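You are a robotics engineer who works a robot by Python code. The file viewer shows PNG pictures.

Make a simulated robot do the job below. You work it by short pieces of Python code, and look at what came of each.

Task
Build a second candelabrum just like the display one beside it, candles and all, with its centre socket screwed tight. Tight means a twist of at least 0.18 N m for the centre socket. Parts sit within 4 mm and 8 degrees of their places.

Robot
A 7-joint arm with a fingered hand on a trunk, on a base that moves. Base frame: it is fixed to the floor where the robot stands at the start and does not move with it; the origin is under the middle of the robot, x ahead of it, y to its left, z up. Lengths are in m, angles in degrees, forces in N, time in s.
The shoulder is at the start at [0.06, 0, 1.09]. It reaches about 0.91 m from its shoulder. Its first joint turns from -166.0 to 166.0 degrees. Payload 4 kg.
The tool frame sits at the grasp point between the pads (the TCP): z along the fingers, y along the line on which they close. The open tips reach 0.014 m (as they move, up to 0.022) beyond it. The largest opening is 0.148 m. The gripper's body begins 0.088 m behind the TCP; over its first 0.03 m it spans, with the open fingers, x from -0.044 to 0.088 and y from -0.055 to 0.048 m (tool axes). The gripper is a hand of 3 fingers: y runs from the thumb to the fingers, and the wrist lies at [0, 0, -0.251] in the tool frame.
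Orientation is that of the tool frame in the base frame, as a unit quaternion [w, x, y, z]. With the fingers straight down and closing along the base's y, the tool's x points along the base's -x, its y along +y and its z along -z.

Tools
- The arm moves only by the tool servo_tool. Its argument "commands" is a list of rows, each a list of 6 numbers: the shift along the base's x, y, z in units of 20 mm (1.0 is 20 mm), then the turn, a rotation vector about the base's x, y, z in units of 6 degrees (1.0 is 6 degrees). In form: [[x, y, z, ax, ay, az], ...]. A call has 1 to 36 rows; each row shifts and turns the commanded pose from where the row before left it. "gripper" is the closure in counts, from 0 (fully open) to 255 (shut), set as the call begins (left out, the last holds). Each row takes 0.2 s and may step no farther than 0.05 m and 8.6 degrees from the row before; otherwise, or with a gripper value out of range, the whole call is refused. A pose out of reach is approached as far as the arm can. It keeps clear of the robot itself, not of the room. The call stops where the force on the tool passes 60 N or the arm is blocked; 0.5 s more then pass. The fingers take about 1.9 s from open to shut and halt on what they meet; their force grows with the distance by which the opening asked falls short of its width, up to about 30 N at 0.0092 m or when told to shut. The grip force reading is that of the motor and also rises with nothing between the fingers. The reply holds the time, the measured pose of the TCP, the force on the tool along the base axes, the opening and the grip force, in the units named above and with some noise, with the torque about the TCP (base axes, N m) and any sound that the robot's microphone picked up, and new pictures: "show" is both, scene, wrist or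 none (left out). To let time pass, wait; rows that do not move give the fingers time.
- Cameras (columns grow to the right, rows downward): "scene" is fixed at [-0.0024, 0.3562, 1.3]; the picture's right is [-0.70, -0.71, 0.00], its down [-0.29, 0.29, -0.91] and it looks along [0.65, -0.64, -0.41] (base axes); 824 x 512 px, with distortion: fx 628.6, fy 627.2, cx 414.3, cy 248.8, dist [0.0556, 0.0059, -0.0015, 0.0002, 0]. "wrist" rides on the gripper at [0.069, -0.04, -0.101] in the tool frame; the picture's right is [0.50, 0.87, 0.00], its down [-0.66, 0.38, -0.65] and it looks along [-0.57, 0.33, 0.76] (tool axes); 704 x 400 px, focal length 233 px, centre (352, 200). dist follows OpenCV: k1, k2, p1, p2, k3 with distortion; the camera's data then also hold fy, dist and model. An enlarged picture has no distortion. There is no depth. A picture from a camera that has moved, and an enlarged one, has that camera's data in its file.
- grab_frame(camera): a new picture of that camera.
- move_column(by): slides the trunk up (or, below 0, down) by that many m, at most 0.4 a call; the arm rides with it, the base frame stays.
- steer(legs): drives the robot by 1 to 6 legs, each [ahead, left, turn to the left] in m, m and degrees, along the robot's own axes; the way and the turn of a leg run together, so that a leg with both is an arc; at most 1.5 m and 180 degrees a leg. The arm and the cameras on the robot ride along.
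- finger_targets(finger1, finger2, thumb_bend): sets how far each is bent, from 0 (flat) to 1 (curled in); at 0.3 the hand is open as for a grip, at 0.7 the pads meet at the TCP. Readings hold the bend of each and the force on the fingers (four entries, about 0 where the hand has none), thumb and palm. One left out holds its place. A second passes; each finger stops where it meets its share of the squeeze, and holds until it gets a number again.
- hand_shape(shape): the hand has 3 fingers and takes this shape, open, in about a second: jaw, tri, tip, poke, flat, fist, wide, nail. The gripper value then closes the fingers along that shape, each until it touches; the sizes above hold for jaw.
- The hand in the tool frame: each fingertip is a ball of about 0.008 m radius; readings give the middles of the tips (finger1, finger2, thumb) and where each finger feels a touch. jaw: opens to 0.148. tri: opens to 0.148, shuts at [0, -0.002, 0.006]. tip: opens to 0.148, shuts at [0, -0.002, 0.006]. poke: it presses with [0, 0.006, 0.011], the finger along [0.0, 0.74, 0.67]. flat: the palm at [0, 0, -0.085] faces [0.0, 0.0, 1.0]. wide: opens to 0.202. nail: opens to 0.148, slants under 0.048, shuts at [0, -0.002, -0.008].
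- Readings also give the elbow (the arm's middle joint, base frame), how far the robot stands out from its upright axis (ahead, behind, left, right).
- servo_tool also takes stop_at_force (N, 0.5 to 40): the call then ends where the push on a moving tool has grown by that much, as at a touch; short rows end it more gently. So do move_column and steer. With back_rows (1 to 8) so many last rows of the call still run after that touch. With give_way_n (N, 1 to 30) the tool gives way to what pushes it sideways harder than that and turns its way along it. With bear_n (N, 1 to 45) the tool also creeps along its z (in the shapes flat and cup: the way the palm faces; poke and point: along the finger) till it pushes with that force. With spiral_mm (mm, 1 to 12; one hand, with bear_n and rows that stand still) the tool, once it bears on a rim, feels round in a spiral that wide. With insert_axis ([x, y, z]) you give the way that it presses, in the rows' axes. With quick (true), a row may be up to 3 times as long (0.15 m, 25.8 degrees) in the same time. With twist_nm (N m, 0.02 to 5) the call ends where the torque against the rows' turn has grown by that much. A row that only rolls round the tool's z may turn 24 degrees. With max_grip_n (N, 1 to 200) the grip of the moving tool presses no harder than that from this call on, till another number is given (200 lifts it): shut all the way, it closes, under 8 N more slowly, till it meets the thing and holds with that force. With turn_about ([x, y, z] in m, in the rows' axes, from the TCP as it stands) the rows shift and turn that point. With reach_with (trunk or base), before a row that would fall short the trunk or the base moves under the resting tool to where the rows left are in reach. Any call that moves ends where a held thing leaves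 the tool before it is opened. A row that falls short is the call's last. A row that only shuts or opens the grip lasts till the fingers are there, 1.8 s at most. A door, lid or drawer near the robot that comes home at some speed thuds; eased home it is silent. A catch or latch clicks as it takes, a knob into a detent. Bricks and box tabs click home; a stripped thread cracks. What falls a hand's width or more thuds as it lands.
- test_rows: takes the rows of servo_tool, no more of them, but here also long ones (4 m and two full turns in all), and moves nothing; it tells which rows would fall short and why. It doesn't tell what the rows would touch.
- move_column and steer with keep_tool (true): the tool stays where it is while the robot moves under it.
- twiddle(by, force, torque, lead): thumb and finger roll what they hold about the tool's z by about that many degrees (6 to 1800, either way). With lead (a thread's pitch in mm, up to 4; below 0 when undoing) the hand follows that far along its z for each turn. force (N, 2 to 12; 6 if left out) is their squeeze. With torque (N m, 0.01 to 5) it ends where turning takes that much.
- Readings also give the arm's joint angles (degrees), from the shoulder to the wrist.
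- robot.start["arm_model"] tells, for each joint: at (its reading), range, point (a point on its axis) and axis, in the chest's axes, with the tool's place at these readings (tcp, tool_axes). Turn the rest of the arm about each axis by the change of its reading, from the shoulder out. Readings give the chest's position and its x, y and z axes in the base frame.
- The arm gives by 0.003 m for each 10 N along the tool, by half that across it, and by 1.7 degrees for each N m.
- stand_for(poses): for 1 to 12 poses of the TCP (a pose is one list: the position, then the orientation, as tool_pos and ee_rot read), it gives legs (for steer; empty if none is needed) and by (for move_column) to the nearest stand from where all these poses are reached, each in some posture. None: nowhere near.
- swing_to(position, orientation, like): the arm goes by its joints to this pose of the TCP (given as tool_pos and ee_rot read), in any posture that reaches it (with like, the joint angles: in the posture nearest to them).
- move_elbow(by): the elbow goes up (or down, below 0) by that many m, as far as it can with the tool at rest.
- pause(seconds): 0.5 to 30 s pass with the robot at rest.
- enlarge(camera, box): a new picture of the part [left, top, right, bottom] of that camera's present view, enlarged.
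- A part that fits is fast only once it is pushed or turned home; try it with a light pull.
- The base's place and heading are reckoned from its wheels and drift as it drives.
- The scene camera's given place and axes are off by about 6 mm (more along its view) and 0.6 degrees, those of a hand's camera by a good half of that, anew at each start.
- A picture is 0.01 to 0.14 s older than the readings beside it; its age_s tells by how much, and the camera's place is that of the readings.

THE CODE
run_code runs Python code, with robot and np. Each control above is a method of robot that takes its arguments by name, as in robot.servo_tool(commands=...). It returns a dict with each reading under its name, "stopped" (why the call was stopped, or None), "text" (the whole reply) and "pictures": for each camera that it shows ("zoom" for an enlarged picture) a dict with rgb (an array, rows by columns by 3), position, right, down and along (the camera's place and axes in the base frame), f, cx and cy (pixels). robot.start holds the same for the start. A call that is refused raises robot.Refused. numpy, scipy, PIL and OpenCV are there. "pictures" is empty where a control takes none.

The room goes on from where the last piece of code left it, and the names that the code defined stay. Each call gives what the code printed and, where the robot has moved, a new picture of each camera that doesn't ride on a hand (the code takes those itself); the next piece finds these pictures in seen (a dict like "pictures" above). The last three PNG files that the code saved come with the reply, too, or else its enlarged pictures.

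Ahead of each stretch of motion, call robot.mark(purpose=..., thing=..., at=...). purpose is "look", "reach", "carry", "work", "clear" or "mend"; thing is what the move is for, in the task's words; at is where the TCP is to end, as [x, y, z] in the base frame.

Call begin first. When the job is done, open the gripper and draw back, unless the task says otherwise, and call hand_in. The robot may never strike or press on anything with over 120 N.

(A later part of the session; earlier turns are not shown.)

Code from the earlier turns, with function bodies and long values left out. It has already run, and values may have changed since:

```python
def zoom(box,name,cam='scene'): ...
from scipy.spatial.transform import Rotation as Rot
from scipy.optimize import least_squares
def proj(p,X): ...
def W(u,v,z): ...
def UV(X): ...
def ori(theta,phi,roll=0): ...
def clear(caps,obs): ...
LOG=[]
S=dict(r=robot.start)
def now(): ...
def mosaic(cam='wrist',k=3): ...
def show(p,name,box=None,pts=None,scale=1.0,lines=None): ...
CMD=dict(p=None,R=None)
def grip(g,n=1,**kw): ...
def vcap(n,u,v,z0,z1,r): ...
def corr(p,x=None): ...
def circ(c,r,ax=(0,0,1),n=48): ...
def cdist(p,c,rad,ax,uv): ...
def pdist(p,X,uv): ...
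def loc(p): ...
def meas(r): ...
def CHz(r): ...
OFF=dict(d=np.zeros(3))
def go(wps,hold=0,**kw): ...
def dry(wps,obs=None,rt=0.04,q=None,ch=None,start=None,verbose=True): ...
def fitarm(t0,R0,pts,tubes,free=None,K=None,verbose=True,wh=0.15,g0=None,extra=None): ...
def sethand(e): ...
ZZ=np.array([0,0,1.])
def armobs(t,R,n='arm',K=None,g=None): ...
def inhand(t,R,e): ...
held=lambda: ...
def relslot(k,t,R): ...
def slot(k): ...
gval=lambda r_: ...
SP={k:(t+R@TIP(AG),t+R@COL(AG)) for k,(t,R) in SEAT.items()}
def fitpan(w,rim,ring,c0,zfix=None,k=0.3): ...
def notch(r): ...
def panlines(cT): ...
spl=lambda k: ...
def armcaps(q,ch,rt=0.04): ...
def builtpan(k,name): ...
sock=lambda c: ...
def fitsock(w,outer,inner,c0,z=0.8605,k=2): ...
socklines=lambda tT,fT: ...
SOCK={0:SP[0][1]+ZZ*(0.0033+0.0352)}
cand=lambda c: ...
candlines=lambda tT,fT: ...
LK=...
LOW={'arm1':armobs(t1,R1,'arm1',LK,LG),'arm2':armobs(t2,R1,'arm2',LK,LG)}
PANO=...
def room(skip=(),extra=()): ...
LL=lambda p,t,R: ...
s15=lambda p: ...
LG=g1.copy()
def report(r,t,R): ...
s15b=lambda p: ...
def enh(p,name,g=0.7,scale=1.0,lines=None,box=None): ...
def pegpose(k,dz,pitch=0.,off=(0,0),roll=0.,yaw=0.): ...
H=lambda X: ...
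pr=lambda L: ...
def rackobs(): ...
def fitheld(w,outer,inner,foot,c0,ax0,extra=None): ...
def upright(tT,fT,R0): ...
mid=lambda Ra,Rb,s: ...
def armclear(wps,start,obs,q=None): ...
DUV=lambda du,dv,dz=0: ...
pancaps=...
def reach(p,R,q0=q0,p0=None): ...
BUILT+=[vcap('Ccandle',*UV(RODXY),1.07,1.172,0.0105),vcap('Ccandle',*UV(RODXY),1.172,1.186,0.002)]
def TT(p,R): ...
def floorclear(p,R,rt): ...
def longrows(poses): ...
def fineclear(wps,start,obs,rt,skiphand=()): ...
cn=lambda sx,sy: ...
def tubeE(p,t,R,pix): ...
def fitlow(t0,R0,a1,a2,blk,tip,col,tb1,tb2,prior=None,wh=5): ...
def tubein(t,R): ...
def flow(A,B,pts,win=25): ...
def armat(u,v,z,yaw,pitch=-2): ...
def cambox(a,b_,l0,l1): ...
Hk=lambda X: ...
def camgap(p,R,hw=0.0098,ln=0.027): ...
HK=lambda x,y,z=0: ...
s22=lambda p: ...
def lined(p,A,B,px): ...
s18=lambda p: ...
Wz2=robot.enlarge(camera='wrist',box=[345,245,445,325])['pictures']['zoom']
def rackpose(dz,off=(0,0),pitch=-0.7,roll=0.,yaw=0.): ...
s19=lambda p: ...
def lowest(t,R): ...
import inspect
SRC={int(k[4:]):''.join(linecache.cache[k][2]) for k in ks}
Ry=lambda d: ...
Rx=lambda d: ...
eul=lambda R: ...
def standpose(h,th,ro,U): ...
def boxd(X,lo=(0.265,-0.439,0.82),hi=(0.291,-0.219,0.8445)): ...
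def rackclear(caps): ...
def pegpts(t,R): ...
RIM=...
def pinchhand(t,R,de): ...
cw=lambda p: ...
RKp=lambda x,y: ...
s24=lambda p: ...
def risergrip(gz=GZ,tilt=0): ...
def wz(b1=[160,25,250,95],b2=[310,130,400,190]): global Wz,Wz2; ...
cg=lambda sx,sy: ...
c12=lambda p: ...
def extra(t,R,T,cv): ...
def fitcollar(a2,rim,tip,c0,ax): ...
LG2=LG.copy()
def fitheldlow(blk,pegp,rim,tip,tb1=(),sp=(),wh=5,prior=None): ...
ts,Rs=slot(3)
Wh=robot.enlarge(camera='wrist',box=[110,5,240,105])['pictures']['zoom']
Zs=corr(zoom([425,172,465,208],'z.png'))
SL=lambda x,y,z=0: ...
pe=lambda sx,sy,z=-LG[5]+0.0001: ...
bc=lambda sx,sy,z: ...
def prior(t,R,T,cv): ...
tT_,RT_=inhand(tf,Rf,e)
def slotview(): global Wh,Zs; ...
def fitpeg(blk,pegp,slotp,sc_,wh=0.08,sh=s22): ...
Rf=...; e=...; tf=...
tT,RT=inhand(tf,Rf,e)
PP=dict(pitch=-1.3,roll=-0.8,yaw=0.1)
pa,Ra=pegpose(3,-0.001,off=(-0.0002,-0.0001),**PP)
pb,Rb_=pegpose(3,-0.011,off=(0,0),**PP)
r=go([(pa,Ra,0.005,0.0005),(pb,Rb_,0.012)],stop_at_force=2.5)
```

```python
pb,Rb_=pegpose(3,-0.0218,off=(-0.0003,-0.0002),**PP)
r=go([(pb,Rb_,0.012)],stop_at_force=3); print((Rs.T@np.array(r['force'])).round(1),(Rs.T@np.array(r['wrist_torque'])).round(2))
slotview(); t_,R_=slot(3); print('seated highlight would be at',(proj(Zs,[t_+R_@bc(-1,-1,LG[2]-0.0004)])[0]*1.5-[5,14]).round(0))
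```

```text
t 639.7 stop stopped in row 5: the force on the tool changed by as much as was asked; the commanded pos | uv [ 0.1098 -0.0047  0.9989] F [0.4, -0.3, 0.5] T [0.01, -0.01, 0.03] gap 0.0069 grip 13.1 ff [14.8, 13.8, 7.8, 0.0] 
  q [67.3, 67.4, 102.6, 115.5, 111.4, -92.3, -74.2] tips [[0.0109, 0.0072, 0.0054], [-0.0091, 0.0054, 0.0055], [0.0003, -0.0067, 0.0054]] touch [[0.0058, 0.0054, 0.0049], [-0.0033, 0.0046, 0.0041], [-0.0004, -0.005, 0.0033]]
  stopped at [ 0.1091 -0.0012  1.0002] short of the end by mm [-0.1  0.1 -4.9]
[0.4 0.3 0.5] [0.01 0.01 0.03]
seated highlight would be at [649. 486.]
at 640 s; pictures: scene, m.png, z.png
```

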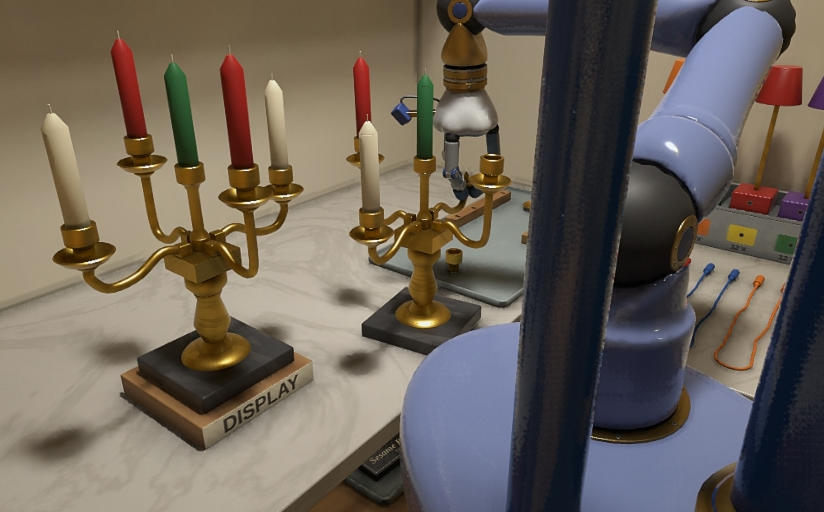

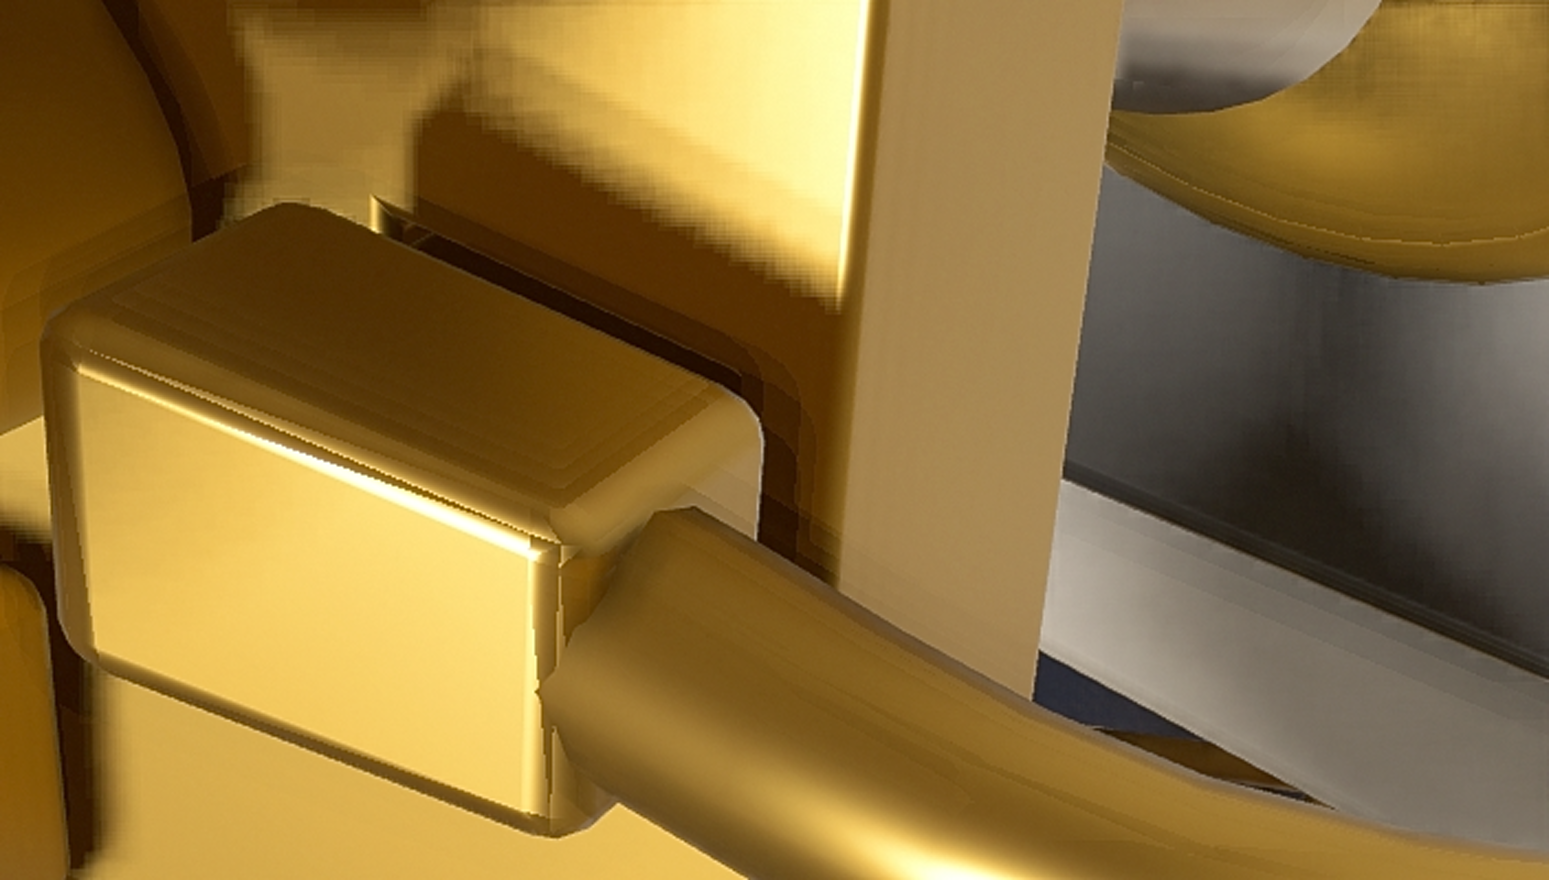

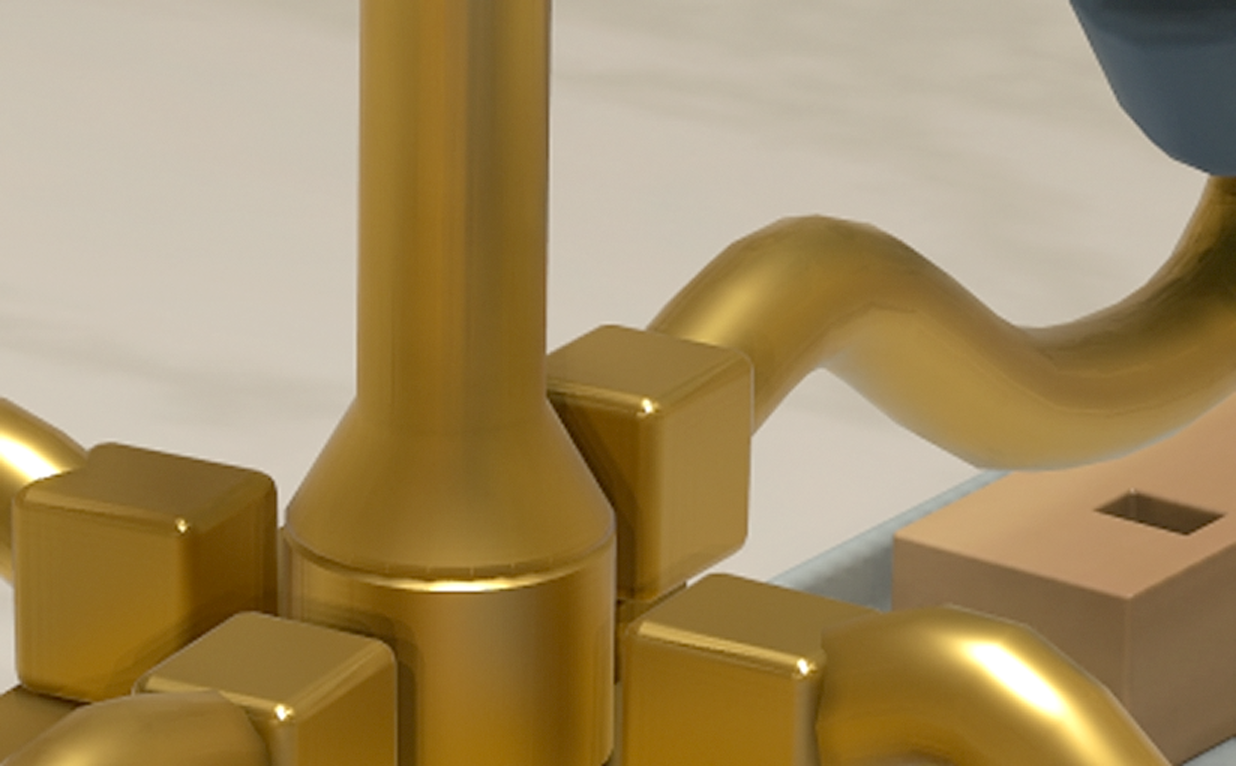

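```python
tf,Rf,e=fitpeg([((-1,1),(82,369)),((1,1),(529,556)),((1,-1),(525,813)),((-1,-1),(98,654))],[],[((-1,1),(373,196))],[(bc(-1,-1,0.0004),(643,601)),(bc(1,-1,0.0004),(746,542)),(bc(1,-1,LG[2]-0.0004),(752,357)),(bc(1,1,LG[2]-0.0004),(606,325))],wh=0.15)
print('hand vs command',np.degrees(Rot.from_matrix(Rs.T@now()[1]@RT).as_rotvec()).round(2))
for r_,p_,R_ in LOG[-4:]: print(r_['time_s'],Hk(p_),Hk(np.array(r_['tool_pos'])),np.degrees(Rot.from_matrix(Rs.T@R_@RT).as_rotvec()).round(2))
print(r['text'][:600])
```

```text
arm [0.1009 0.0937 0.9834] axes(uv)
 [[ 0.099  0.995 -0.003]
 [-0.995  0.099  0.007]
 [ 0.007  0.002  1.   ]] 
 hand err [ 0.3 -1.3  0.5] [-0.07  0.04  0.02] g [  6.6   5.6  12.8   4.6   3.1  20.1 100.7  40.1   4.8  23.2  11.1   1.5] 
 res [-0.3 -0.3  0.2  0.   0.2  0.1 -0.1 -0.4  0.5 -0.3  0.  -0.4 -0.1  0.3  0.4  0.4  0.1  0.6  0.  -0.  -0.1  0.3  0.3  0. ]
peg end in slot frame mm [  0.6   0.4 -14.8] root [0.4 0.3 5.3] turn deg [ 0.1 -0.4  0.2]
hand vs command [ 0.08 -0.88  0.64]
635.0 [131.3  -2.1  59.6] [132.6  -1.4  60.3] [-0.58 -0.74  0.7 ]
636.5 [119.    1.   37.6] [119.7   0.4  37. ] [ 0.03 -0.96  0.64]
638.2 [120.8   0.1  25.9] [120.2  -0.1  27.4] [ 0.09 -0.87  0.56]
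639.7 [120.3  -0.3  20.8] [119.7   1.2  20.7] [ 0.08 -0.88  0.64]
time_s: 639.7
tool_pos: [0.5838, -0.3156, 0.9988]
ee_rot: [0.039, 0.991, 0.128, 0.004]
force: [0.4, -0.3, 0.5]
wrist_torque: [0.01, -0.01, 0.03]
finger_gap: 0.0069
grip_force: 13.1
shape: tip
bend: [0.68, 0.69, 0.69]
finger forces: [14.8, 13.8, 0.0, 0.0, 7.8, 0.0]
fingertips: [[0.0109, 0.0072, 0.0054], [-0.0091, 0.0054, 0.0055], [0.0003, -0.0067, 0.0054]]
touch: [[0.0058, 0.0054, 0.0049], [-0.0033, 0.0046, 0.0041], [-0.0004, -0.005, 0.0033]]
joint angles: [67.3, 67.4, 102.6, 115.5, 111.4, -92.3, -74.2]
elbow: [0.2839, -0.4332, 1.2268]
joints allow a turn about the tool's z of: [290.0, -100.0]
at 640 s; pictures: none, as the robot has not moved
```

```python
tT,RT=inhand(tf,Rf,e); sethand(e); OFF['d']=CMD['p']-meas(r)
PP=dict(pitch=-1.8,roll=-0.2,yaw=0.1)
pa,Ra=pegpose(3,-0.0150,off=(0.0002,0.0),**PP); pb,Rb_=pegpose(3,-0.0222,off=(0.0002,0.0),**PP)
print(Hk(CMD['p']),Hk(pa),Hk(pb))
r=go([(pa,Ra,0.012)])
r=go([(pb,Rb_,0.009)],stop_at_force=3.5); print((Rs.T@np.array(r['force'])).round(1),(Rs.T@np.array(r['wrist_torque'])).round(2))
slotview()
```

```text
in tool t [ 0.0017 -0.0978  0.0089] axes
 [[-0.003  1.    -0.02 ]
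 [ 0.997  0.004  0.079]
 [ 0.079 -0.019 -0.997]] tilt in hand 4.7 tilt world 0.4 tips in arm [[0.1043, 0.0097, 0.0116], [0.1026, -0.0103, 0.0118], [0.0905, -0.001, 0.0107]]
[118.2  -0.6  22.6] [116.9  -0.8  24.8] [116.9  -0.8  17.6]
t 640.9 stop  | uv [ 0.1101 -0.0039  1.0011] F [0.3, -1.6, -1.7] T [-0.05, 0.0, 0.0] gap 0.0068 grip 13.1 ff [14.7, 14.1, 7.2, 0.0] 
  q [67.0, 66.3, 102.6, 116.3, 111.0, -92.3, -72.7] tips [[0.0109, 0.0072, 0.0054], [-0.0091, 0.0054, 0.0055], [0.0003, -0.0067, 0.0054]] touch [[0.0053, 0.005, 0.0049], [-0.0042, 0.0054, 0.0052], [-0.0004, -0.0052, 0.0005]]
  cmd-meas mm [-1.3  1.7  2.3] deg [ 0.47 -0.85  0.07]
t 642.5 stop stopped in row 4: the force on the tool changed by as much as was asked; the commanded pos | uv [ 0.1099 -0.0042  0.9953] F [0.1, -2.7, 1.1] T [-0.03, 0.0, 0.0] gap 0.0061 grip 13.2 ff [15.6, 14.7, 6.6, 0.1] 
  q [66.9, 66.6, 101.9, 116.6, 110.5, -91.7, -72.6] tips [[0.0109, 0.0072, 0.0054], [-0.0099, 0.0074, 0.0046], [0.0003, -0.0067, 0.0054]] touch [[0.0052, 0.0053, 0.005], [-0.0046, 0.0051, 0.0049], [0.0002, -0.0046, 0.0037]]
  stopped at [ 0.1089 -0.0013  0.9976] short of the end by mm [ 0.  0. -2.]
[ 2.6 -0.6  1.1] [-0.01 -0.03  0.  ]
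at 643 s; pictures: scene, m.png, z.png
```

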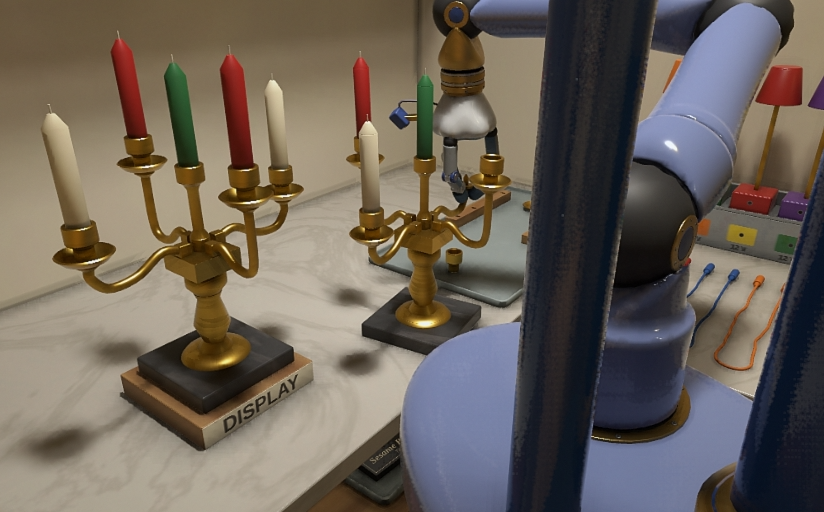

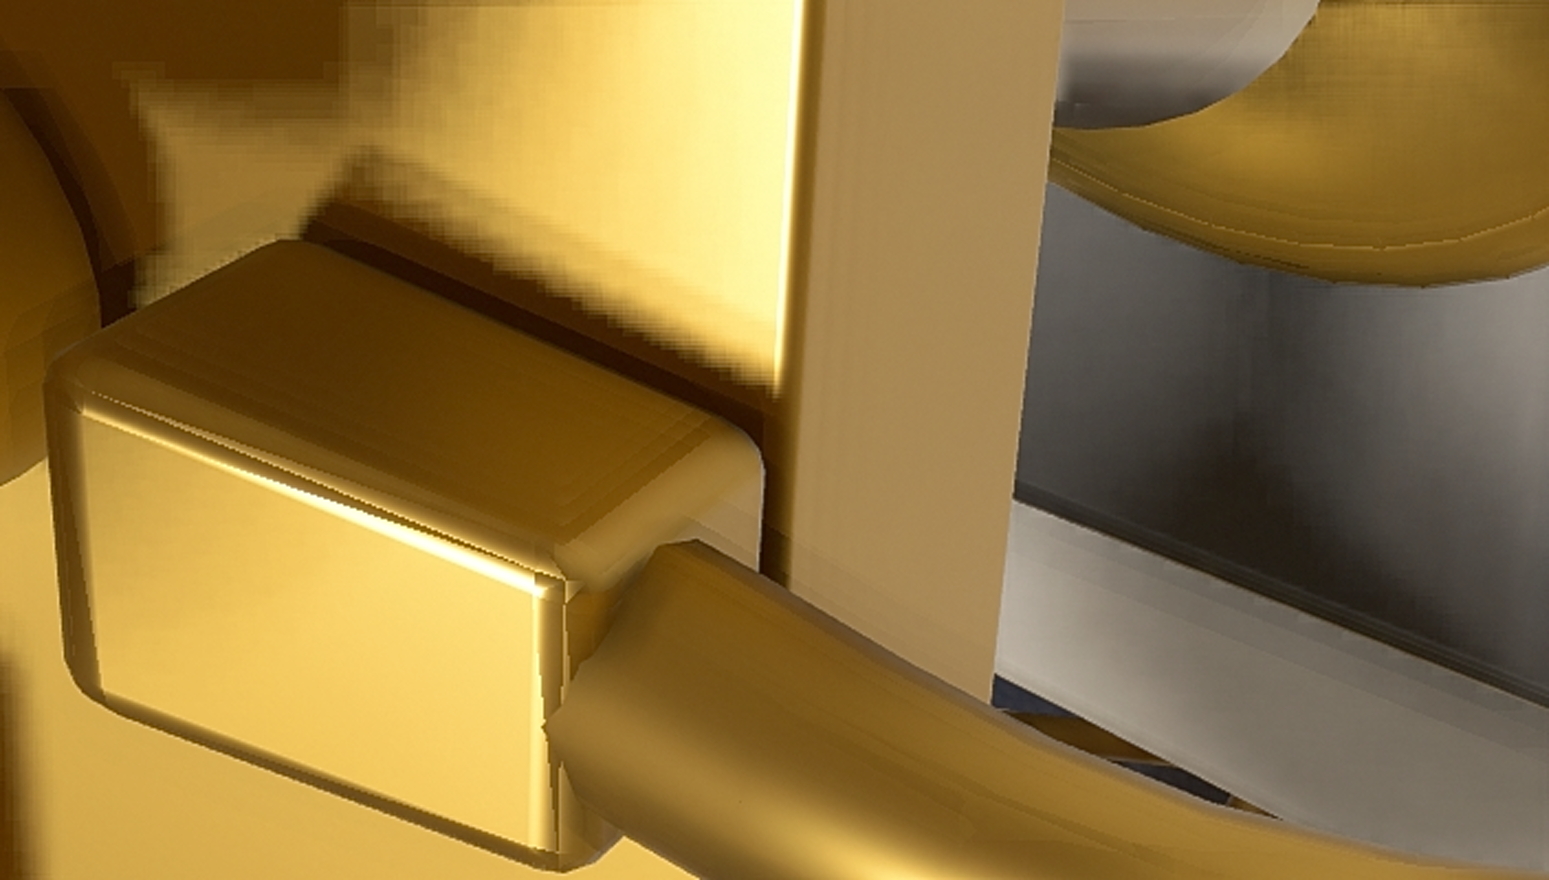

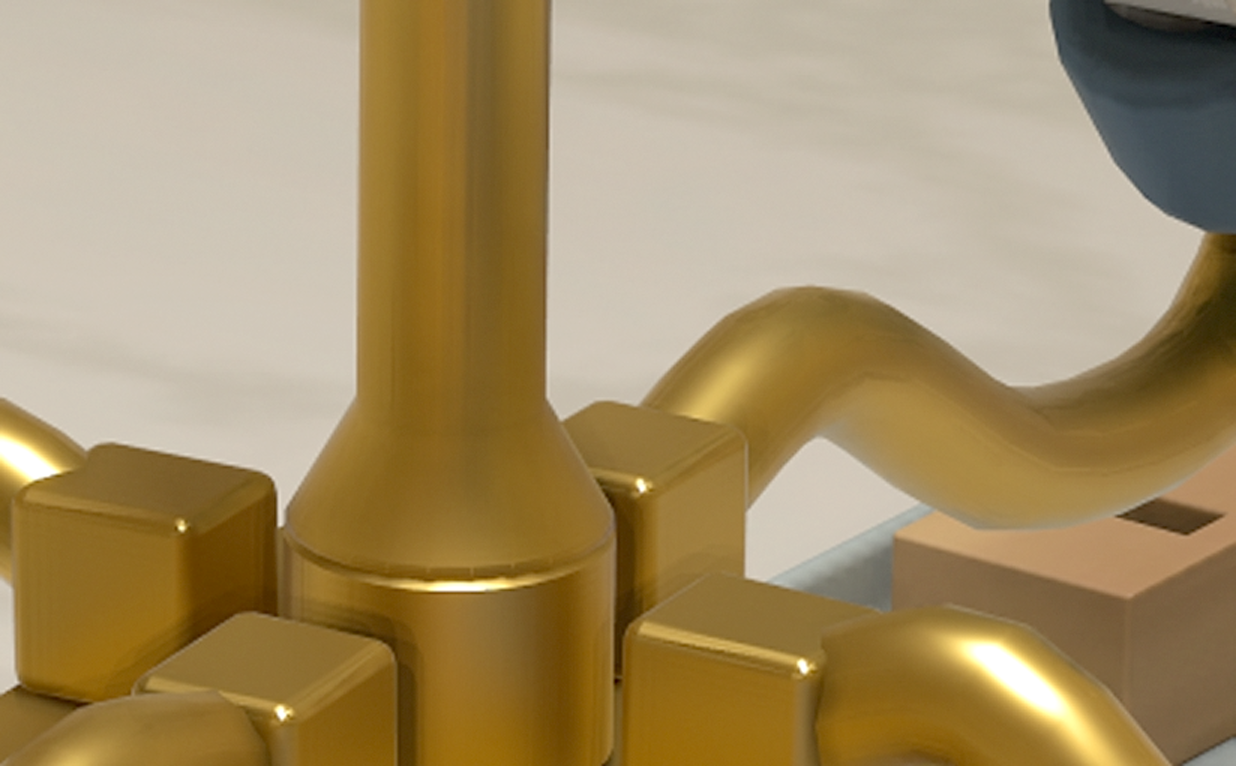

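```python
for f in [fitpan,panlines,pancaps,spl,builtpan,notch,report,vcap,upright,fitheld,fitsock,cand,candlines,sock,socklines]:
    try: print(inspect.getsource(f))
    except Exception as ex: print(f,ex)
print(SP,SOCK,{k:[(UV(o[1]).round(3),o[3]) for o in v[:1]] for k,v in PANO.items()},list(LOW))
for n in (311,312,313,314,315,316,317,318): print('#####',n); print(SRC[n][:1300])
```

```text
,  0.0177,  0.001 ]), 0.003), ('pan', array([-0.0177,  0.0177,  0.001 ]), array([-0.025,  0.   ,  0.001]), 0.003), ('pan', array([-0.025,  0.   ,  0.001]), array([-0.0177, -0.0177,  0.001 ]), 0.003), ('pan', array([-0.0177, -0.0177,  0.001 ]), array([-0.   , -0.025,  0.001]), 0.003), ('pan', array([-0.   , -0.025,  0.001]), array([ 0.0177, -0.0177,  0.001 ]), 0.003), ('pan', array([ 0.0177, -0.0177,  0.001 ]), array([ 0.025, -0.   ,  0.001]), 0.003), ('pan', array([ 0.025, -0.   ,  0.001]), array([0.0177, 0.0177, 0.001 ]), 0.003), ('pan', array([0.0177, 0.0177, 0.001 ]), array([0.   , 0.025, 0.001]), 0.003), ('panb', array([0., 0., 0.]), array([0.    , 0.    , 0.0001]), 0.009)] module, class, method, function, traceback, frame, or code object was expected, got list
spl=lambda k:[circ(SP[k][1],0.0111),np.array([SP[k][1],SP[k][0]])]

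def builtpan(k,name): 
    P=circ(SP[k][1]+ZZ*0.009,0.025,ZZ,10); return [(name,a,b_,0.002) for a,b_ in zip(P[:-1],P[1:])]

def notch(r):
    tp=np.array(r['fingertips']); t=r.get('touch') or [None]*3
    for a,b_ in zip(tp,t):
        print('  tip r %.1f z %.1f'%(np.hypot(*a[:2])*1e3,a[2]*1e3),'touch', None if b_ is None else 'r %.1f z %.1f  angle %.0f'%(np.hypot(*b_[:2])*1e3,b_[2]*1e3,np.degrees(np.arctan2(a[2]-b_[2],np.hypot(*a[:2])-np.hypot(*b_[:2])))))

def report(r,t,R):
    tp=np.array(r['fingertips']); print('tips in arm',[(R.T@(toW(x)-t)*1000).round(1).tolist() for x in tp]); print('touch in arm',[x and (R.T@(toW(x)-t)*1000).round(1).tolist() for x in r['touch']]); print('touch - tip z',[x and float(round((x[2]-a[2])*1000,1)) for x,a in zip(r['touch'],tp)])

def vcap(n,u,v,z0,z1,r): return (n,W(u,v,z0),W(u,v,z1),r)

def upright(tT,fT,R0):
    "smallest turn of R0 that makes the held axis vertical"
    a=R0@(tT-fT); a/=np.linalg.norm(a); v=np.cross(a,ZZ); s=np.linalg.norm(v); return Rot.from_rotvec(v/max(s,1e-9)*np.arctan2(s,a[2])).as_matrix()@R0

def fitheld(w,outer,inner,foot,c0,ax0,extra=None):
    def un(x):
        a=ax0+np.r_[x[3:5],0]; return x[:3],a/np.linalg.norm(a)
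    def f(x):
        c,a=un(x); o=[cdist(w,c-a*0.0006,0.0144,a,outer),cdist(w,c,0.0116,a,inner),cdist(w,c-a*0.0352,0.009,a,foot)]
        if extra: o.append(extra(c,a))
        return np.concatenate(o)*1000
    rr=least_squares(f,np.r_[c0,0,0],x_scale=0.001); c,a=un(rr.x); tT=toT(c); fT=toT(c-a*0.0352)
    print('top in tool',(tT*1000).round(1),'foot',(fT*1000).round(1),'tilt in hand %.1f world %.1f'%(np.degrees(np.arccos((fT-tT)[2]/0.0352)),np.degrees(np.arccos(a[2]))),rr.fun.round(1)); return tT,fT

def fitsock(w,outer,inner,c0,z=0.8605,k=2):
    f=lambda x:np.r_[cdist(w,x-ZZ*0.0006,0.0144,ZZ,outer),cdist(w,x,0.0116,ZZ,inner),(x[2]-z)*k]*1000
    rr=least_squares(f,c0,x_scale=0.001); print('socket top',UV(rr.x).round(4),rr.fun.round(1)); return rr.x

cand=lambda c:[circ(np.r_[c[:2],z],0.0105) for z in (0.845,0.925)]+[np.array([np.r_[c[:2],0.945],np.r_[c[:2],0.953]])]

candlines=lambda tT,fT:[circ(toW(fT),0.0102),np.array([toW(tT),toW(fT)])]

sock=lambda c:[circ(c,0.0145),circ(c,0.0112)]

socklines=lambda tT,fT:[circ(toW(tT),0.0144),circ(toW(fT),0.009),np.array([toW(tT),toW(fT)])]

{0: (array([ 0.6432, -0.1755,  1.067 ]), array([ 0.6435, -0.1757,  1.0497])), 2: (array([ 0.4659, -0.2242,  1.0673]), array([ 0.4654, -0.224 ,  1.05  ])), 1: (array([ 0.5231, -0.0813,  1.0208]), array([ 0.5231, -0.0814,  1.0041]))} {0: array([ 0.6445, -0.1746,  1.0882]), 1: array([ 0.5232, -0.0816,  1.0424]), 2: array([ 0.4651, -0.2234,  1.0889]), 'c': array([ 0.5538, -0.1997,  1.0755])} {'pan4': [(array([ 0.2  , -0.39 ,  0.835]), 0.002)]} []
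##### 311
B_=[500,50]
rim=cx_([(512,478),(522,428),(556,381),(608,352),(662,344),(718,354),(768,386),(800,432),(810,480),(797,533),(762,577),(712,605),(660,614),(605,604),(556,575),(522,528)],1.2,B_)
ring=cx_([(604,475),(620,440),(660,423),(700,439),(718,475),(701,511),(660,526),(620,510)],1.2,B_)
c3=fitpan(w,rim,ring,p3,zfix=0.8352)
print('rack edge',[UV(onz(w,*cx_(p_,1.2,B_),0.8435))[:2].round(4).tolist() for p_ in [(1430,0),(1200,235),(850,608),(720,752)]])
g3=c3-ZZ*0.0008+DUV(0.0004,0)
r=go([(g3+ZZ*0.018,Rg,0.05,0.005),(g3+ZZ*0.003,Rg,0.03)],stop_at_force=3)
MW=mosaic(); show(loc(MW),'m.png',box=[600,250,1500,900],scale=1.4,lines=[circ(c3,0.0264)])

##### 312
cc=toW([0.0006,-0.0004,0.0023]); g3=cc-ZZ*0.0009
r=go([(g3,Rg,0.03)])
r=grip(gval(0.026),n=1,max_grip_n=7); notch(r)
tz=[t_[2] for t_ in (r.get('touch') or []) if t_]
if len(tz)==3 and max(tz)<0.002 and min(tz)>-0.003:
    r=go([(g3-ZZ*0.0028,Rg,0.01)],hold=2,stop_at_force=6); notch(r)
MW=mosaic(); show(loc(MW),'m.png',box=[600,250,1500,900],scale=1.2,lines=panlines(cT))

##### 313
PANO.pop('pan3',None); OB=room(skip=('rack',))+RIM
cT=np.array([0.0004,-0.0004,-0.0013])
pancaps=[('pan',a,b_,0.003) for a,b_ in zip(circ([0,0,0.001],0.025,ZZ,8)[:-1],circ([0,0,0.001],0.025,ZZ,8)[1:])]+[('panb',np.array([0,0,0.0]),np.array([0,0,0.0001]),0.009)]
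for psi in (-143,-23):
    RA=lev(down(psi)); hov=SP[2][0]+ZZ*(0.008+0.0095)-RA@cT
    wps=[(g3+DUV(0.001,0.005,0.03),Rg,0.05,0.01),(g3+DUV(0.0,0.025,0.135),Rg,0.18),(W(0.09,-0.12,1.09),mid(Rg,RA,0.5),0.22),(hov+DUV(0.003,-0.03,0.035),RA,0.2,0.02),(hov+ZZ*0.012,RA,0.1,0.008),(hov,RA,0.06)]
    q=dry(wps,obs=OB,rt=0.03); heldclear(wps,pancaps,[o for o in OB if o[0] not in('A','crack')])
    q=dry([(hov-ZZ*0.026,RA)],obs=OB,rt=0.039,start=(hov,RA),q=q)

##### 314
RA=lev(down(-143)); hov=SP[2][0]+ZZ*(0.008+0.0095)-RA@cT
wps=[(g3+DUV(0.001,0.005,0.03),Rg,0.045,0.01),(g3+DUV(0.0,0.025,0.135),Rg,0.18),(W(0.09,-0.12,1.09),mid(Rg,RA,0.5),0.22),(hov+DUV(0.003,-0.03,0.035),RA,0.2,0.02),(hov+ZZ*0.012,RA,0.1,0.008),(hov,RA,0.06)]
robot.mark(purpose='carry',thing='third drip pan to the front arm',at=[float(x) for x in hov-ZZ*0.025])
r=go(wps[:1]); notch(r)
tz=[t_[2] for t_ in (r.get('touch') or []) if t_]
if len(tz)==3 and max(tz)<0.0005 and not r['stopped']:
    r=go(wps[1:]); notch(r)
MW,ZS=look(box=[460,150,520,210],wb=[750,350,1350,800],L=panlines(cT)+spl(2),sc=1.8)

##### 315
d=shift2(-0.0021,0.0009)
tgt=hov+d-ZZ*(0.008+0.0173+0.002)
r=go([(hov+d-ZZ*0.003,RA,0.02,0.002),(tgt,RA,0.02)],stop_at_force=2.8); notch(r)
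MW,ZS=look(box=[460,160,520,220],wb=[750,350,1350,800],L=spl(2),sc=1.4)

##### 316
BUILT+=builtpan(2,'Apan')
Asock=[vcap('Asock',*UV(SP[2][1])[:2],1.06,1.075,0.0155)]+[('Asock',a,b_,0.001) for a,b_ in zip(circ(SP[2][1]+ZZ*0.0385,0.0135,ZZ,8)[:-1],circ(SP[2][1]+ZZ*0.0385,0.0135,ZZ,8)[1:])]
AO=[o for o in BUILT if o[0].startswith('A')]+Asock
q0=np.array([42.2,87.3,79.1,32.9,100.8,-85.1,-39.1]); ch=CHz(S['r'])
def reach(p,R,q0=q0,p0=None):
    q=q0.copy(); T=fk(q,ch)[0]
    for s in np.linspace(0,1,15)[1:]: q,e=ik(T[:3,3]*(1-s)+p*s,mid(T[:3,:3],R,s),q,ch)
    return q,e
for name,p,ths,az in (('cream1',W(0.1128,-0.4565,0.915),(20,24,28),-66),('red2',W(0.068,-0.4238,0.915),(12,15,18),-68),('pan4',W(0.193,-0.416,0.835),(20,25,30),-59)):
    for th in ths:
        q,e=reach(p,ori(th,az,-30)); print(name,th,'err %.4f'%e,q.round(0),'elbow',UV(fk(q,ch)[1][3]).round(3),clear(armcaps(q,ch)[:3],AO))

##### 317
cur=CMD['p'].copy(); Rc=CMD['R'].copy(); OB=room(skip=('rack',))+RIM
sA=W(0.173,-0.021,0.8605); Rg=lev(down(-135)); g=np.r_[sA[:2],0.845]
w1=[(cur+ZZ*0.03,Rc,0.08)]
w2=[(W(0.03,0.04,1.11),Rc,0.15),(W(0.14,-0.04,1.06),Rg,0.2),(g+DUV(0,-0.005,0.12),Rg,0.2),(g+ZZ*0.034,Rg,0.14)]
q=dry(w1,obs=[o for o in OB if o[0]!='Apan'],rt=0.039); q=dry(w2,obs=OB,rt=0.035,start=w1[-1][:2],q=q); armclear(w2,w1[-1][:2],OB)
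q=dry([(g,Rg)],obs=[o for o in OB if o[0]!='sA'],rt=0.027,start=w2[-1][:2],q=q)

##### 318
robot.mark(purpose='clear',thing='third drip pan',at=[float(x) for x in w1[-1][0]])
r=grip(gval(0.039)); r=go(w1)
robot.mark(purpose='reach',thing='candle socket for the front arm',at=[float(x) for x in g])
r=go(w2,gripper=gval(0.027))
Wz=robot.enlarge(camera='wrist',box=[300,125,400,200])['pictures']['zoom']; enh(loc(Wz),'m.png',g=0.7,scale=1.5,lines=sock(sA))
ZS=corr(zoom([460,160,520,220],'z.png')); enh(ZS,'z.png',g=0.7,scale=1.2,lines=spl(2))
at 643 s; pictures: none, as the robot has not moved
```

```python
tR_,RR_=slot(3); RR_=RR_@Ry(-0.5)
BUILT+=armobs(tR_,RR_,'R',LK,LG)+[('Rspike',tR_+RR_@[LG[6],0,0.023],tR_+RR_@[LG[6],0,0.037],0.004)]
OBP=room(skip=('rack','pan4'))+RIM; ch=CHz(S['r']); qn=np.array(S['r']['joint angles'])
P4=W(0.195,-0.414,0.8237)
def tipdown(P,R,z):   # TCP so that the lowest closed fingertips stand over P with their bottom at z
    T_=np.array([[0.007,0.004,0.006],[-0.007,0.004,0.006],[0,-0.008,0.006]])@R.T; w_=np.exp(-(T_[:,2]-T_[:,2].min())/0.002); c=(T_*w_[:,None]).sum(0)/w_.sum(); c[2]=T_[:,2].min()-0.008
    return np.r_[P[:2],z]-c
for th in (28,32,36):
  for az in (-60,-70,-80):
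    for ro in (30,):
        R=ori(th,az,ro); p=tipdown(P4,R,0.827); q,e=reach(p,R); q2,e2=reach(p+ZZ*0.035,R); caps=armcaps(q,ch,0.008)
        print(th,az,ro,'err %.4f %.4f'%(e,e2),q.round(0),clear(caps[:2],OBP),clear(armcaps(q2,ch,0.008)[:2],OBP)[0],clear(caps[2:],OBP),floorclear(p,R,0.008))
```

```text
28 -60 30 err 0.0000 0.0000 [ 48.  88.  77.  40.  89. -58. -94.] (np.float64(0.0775), 'fore', 'blue2') 0.0862 (np.float64(0.0025), 'palmrim', 'blue1') (np.float64(0.0134), 'f2m')
28 -70 30 err 0.0000 0.0000 [ 45.  87.  74.  38.  87. -60. -81.] (np.float64(0.0736), 'upper', 'Apan') 0.0774 (np.float64(0.0119), 'palmrim', 'blue1') (np.float64(0.0134), 'f2m')
28 -80 30 err 0.0000 0.0000 [ 41.  87.  72.  32.  86. -62. -72.] (np.float64(0.0575), 'upper', 'Apan') 0.062 (np.float64(0.0208), 'palmrim', 'blue1') (np.float64(0.0134), 'f2m')
32 -60 30 err 0.0000 0.0000 [ 53.  87.  75.  50.  85. -53. -86.] (np.float64(0.0697), 'fore', 'blue2') 0.0999 (np.float64(0.0019), 'palmrim', 'blue1') (np.float64(0.0121), 'f2m')
32 -70 30 err 0.0000 0.0000 [ 49.  86.  72.  48.  82. -56. -73.] (np.float64(0.0787), 'fore', 'blue2') 0.0912 (np.float64(0.0126), 'palmrim', 'blue1') (np.float64(0.0121), 'f2m')
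32 -80 30 err 0.0000 0.0000 [ 45.  86.  69.  43.  82. -59. -63.] (np.float64(0.073), 'upper', 'Apan') 0.0777 (np.float64(0.0216), 'palmrim', 'blue1') (np.float64(0.0121), 'f2m')
36 -60 30 err 0.0000 0.0000 [ 56.  86.  73.  57.  80. -48. -78.] (np.float64(0.0608), 'fore', 'blue2') 0.0928 (np.float64(0.0024), 'palmrim', 'blue1') (np.float64(0.0108), 'f2m')
36 -70 30 err 0.0000 0.0000 [ 52.  85.  69.  55.  77. -52. -65.] (np.float64(0.0724), 'fore', 'blue2') 0.1004 (np.float64(0.0134), 'palmrim', 'blue1') (np.float64(0.0108), 'f2m')
36 -80 30 err 0.0000 0.0000 [ 47.  84.  67.  50.  77. -57. -55.] (np.float64(0.0821), 'upper', 'Apan') 0.087 (np.float64(0.0225), 'f2p', 'crack') (np.float64(0.0108), 'f2m')
at 643 s; pictures: none, as the robot has not moved
```

```python
cur,Rc=CMD['p'].copy(),CMD['R'].copy(); Rd=ori(28,-78,30); pd=tipdown(P4,Rd,0.828)
w1=[(cur+ZZ*0.05+Rs[:,0]*0.001,Rc,0.09)]
w2=[(W(0.135,-0.08,1.05),mid(Rc,Rd,0.15),0.2),(W(0.19,-0.30,0.96),mid(Rc,Rd,0.8),0.235,0.05),(pd+ZZ*0.06+DUV(0.003,0.02),Rd,0.2,0.02),(pd+ZZ*0.03,Rd,0.1)]
q=dry(w1,obs=[o for o in OBP if not o[0].startswith('R')],rt=0.0235); fineclear(w1,(cur,Rc),[o for o in OBP if o[0].startswith('R')],0.0245)
q=dry(w2,obs=OBP,rt=0.012,start=w1[-1][:2],q=q); armclear(w2,w1[-1][:2],OBP)
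robot.mark(purpose='clear',thing='right low arm',at=[float(x) for x in w1[-1][0]])
r=grip(gval(0.0245),n=1)
r=go(w1)
wz([125,20,225,90],[310,130,400,190])
ZS=corr(zoom([405,165,495,245],'z.png')); enh(ZS,'z.png',scale=1.5,lines=LL(ZS,tR_,RR_)[2:])
```

```text
rows 4 ikerr 0.0000 clear 0.0366 ('cam', 'Bcandle') q_end [ 67.  63. 107. 111. 116. -97. -75.] elbow [-0.198 -0.063  1.255] margin [97. 53. 40. 32. 48. 18. 97.] maxstep 2.0
 test: every row is in reach
  fine ((np.float64(0.002), 'f1', 'Rcollar'), [0.109, -0.001, 1.007])
rows 14 ikerr 0.0000 clear 0.0109 ('th', 'R') q_end [ 42.  87.  80.  34.  81. -66. -75.] elbow [-0.064 -0.074  1.104] margin [97. 31. 41. 32. 49. 18. 94.] maxstep 10.0
  arm links (np.float64(0.0506), 'wrist', 'blue1')
t 643.9 stop  | uv [ 0.1107 -0.0018  0.9945] F [0.33, -0.84, 0.5] T [-0.01, 0.0, -0.02] gap 0.0336 grip 0.0 ff [0.0, 0.1, 0.0, 0.0] 
  q [66.9, 66.6, 101.9, 116.7, 110.5, -91.7, -72.4] tips [[0.0207, 0.0122, 0.0062], [-0.0212, 0.0134, 0.0065], [-0.0004, -0.0241, 0.0054]] touch None
t 645.2 stop  | uv [ 0.1101 -0.0035  1.0442] F [-0.4, 0.6, 0.6] T [0.0, 0.02, -0.03] gap 0.0341 grip 0.1 ff [0.0, 0.0, 0.1, 0.0] 
  q [67.2, 62.8, 106.6, 111.9, 115.7, -95.7, -75.2] tips [[0.0207, 0.0122, 0.0062], [-0.0212, 0.0134, 0.0065], [-0.0007, -0.0235, 0.006]] touch None
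  cmd-meas mm [-1.4  0.8  3.2] deg [ 0.6  -0.82  0.05]
at 645 s; pictures: scene, m.png, z.png
```

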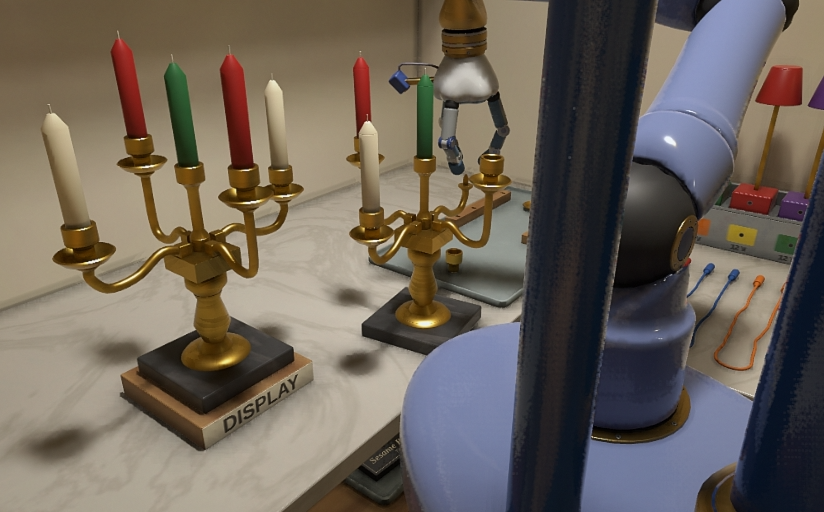

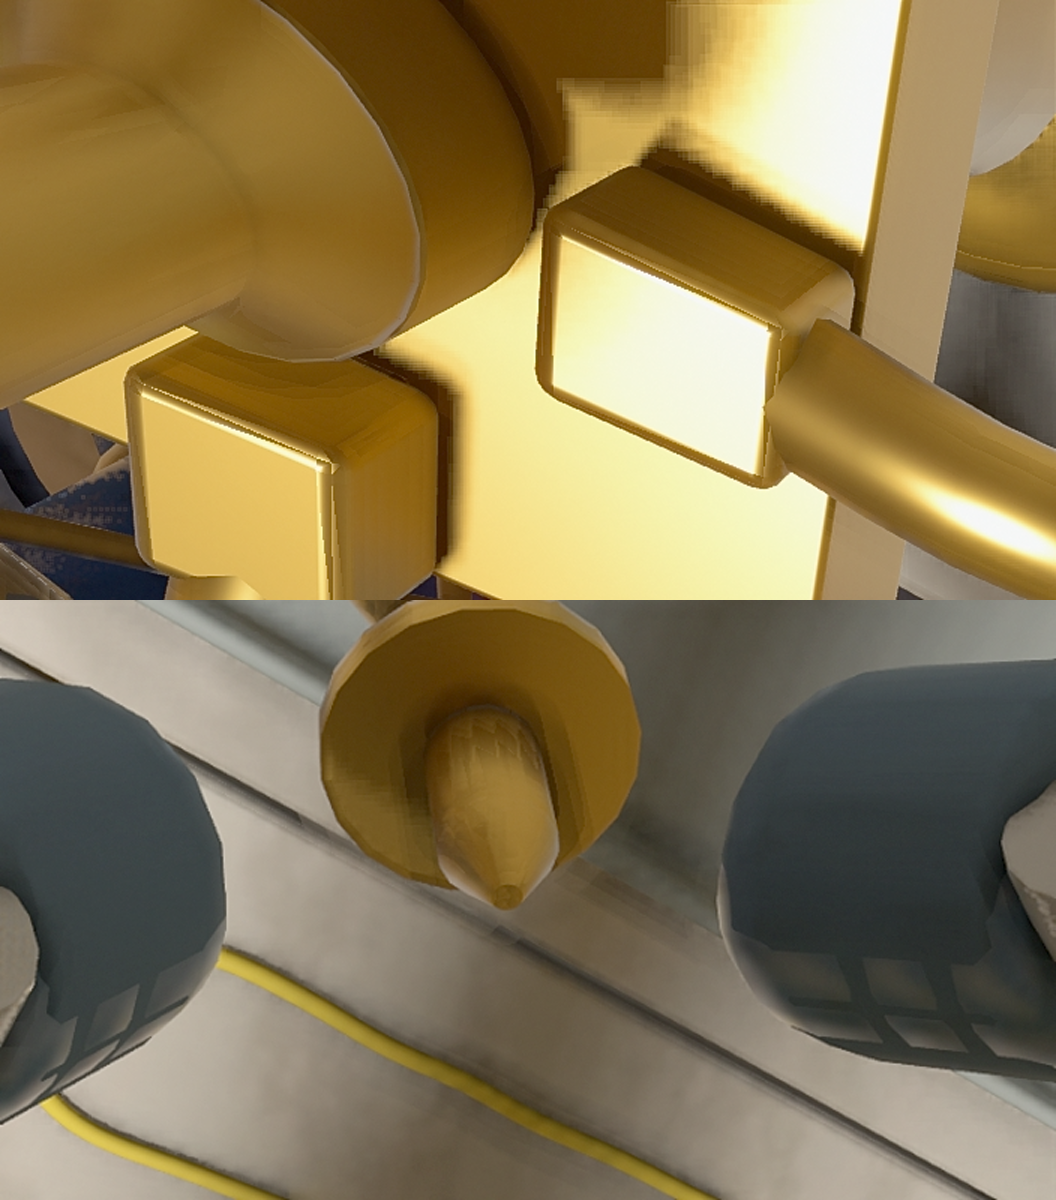

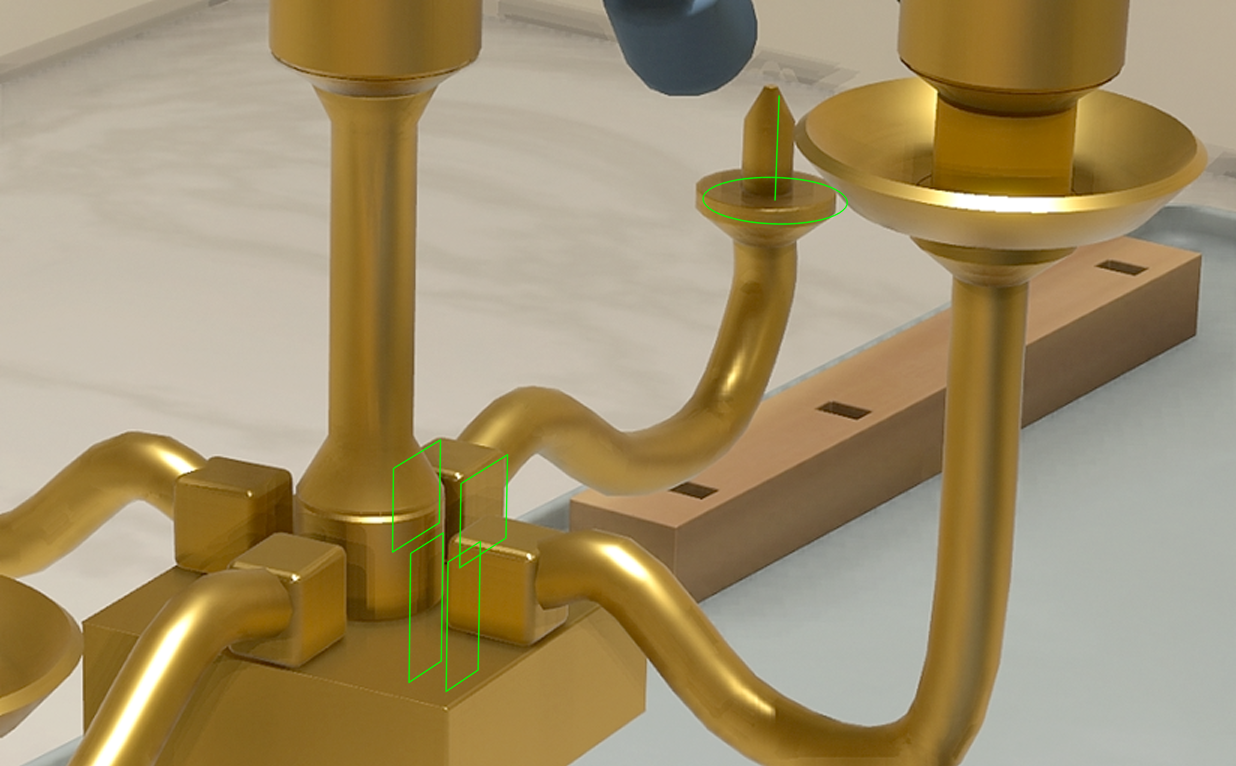

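```python
a2=loc(Wz2)
def f(x):
    c,tp=x[:3],x[3:6]; ax=(tp-c)/np.linalg.norm(tp-c)
    return np.r_[pdist(ZS,tp,s15((770,88))),pdist(ZS,c,s15((766,191))),pdist(a2,tp,s15b((507,898))),cdist(a2,c,0.0108,ax,s15b([(322,745),(335,690),(375,638),(440,612),(530,615),(600,655),(638,725),(630,785),(595,835),(380,860),(335,800)]))*0.5,(np.linalg.norm(tp-c)-0.017)*0.5]*1000
rr=least_squares(f,np.r_[tR_+RR_@[LG[6],0,LG[9]],tR_+RR_@[LG[6],0,LG[7]]],x_scale=0.001); SP[3]=(rr.x[3:6].copy(),rr.x[:3].copy()); print(UV(SP[3][0]).round(4),UV(SP[3][1]).round(4),rr.fun.round(1))
w2=[(W(0.125,-0.06,1.06),mid(Rc,Rd,0.12),0.2),(W(0.19,-0.30,0.96),mid(Rc,Rd,0.8),0.235,0.05),(pd+ZZ*0.06+DUV(0.003,0.02),Rd,0.2,0.02),(pd+ZZ*0.03,Rd,0.1)]
q=dry(w2,obs=OBP,rt=0.024)
robot.mark(purpose='reach',thing='last drip pan, to draw it nearer',at=[float(x) for x in pd])
r=go(w2,gripper=255,max_grip_n=6)
MW=mosaic(); w=loc(MW); show(w,'m.png',box=[600,100,1600,850],scale=1.3,lines=[circ(P4+ZZ*0.0097,0.0264)])
ZS=corr(zoom([470,150,560,240],'z.png')); enh(ZS,'z.png',scale=1.3,lines=[circ(P4+ZZ*0.0097,0.0264)])
```

```text
[ 0.1109 -0.0067  1.0209] [ 0.1108 -0.0066  1.0042] [ 1.3 -0.9  1.3 -0.8 -0.3 -1.4 -0.1 -0.3 -0.4 -0.7 -0.8 -0.5  0.1  0.4  0.5  0.6  0.1 -0.2]
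rows 14 ikerr 0.0000 clear 0.014 ('f2p', 'blue1') q_end [ 42.  86.  79.  34.  81. -66. -75.] elbow [-0.064 -0.074  1.105] margin [97. 32. 41. 32. 49. 18. 95.] maxstep 10.0
 test: every row is in reach
t 648.5 stop  | uv [ 0.1966 -0.4146  0.871 ] F [-0.3, 0.3, -0.1] T [0.02, 0.0, 0.01] gap 0.0 grip 5.9 ff [0.0, 0.0, 0.1, 0.0] 
  q [43.2, 86.3, 78.2, 35.6, 82.3, -64.7, -74.8] tips [[0.006, 0.0028, 0.0074], [-0.0057, 0.0035, 0.0069], [0.0001, -0.0078, 0.0063]] touch None
  cmd-meas mm [-1.7  0.2  2.4] deg [-0.35 -0.68  0.88]
at 648 s; pictures: scene, m.png, z.png
```

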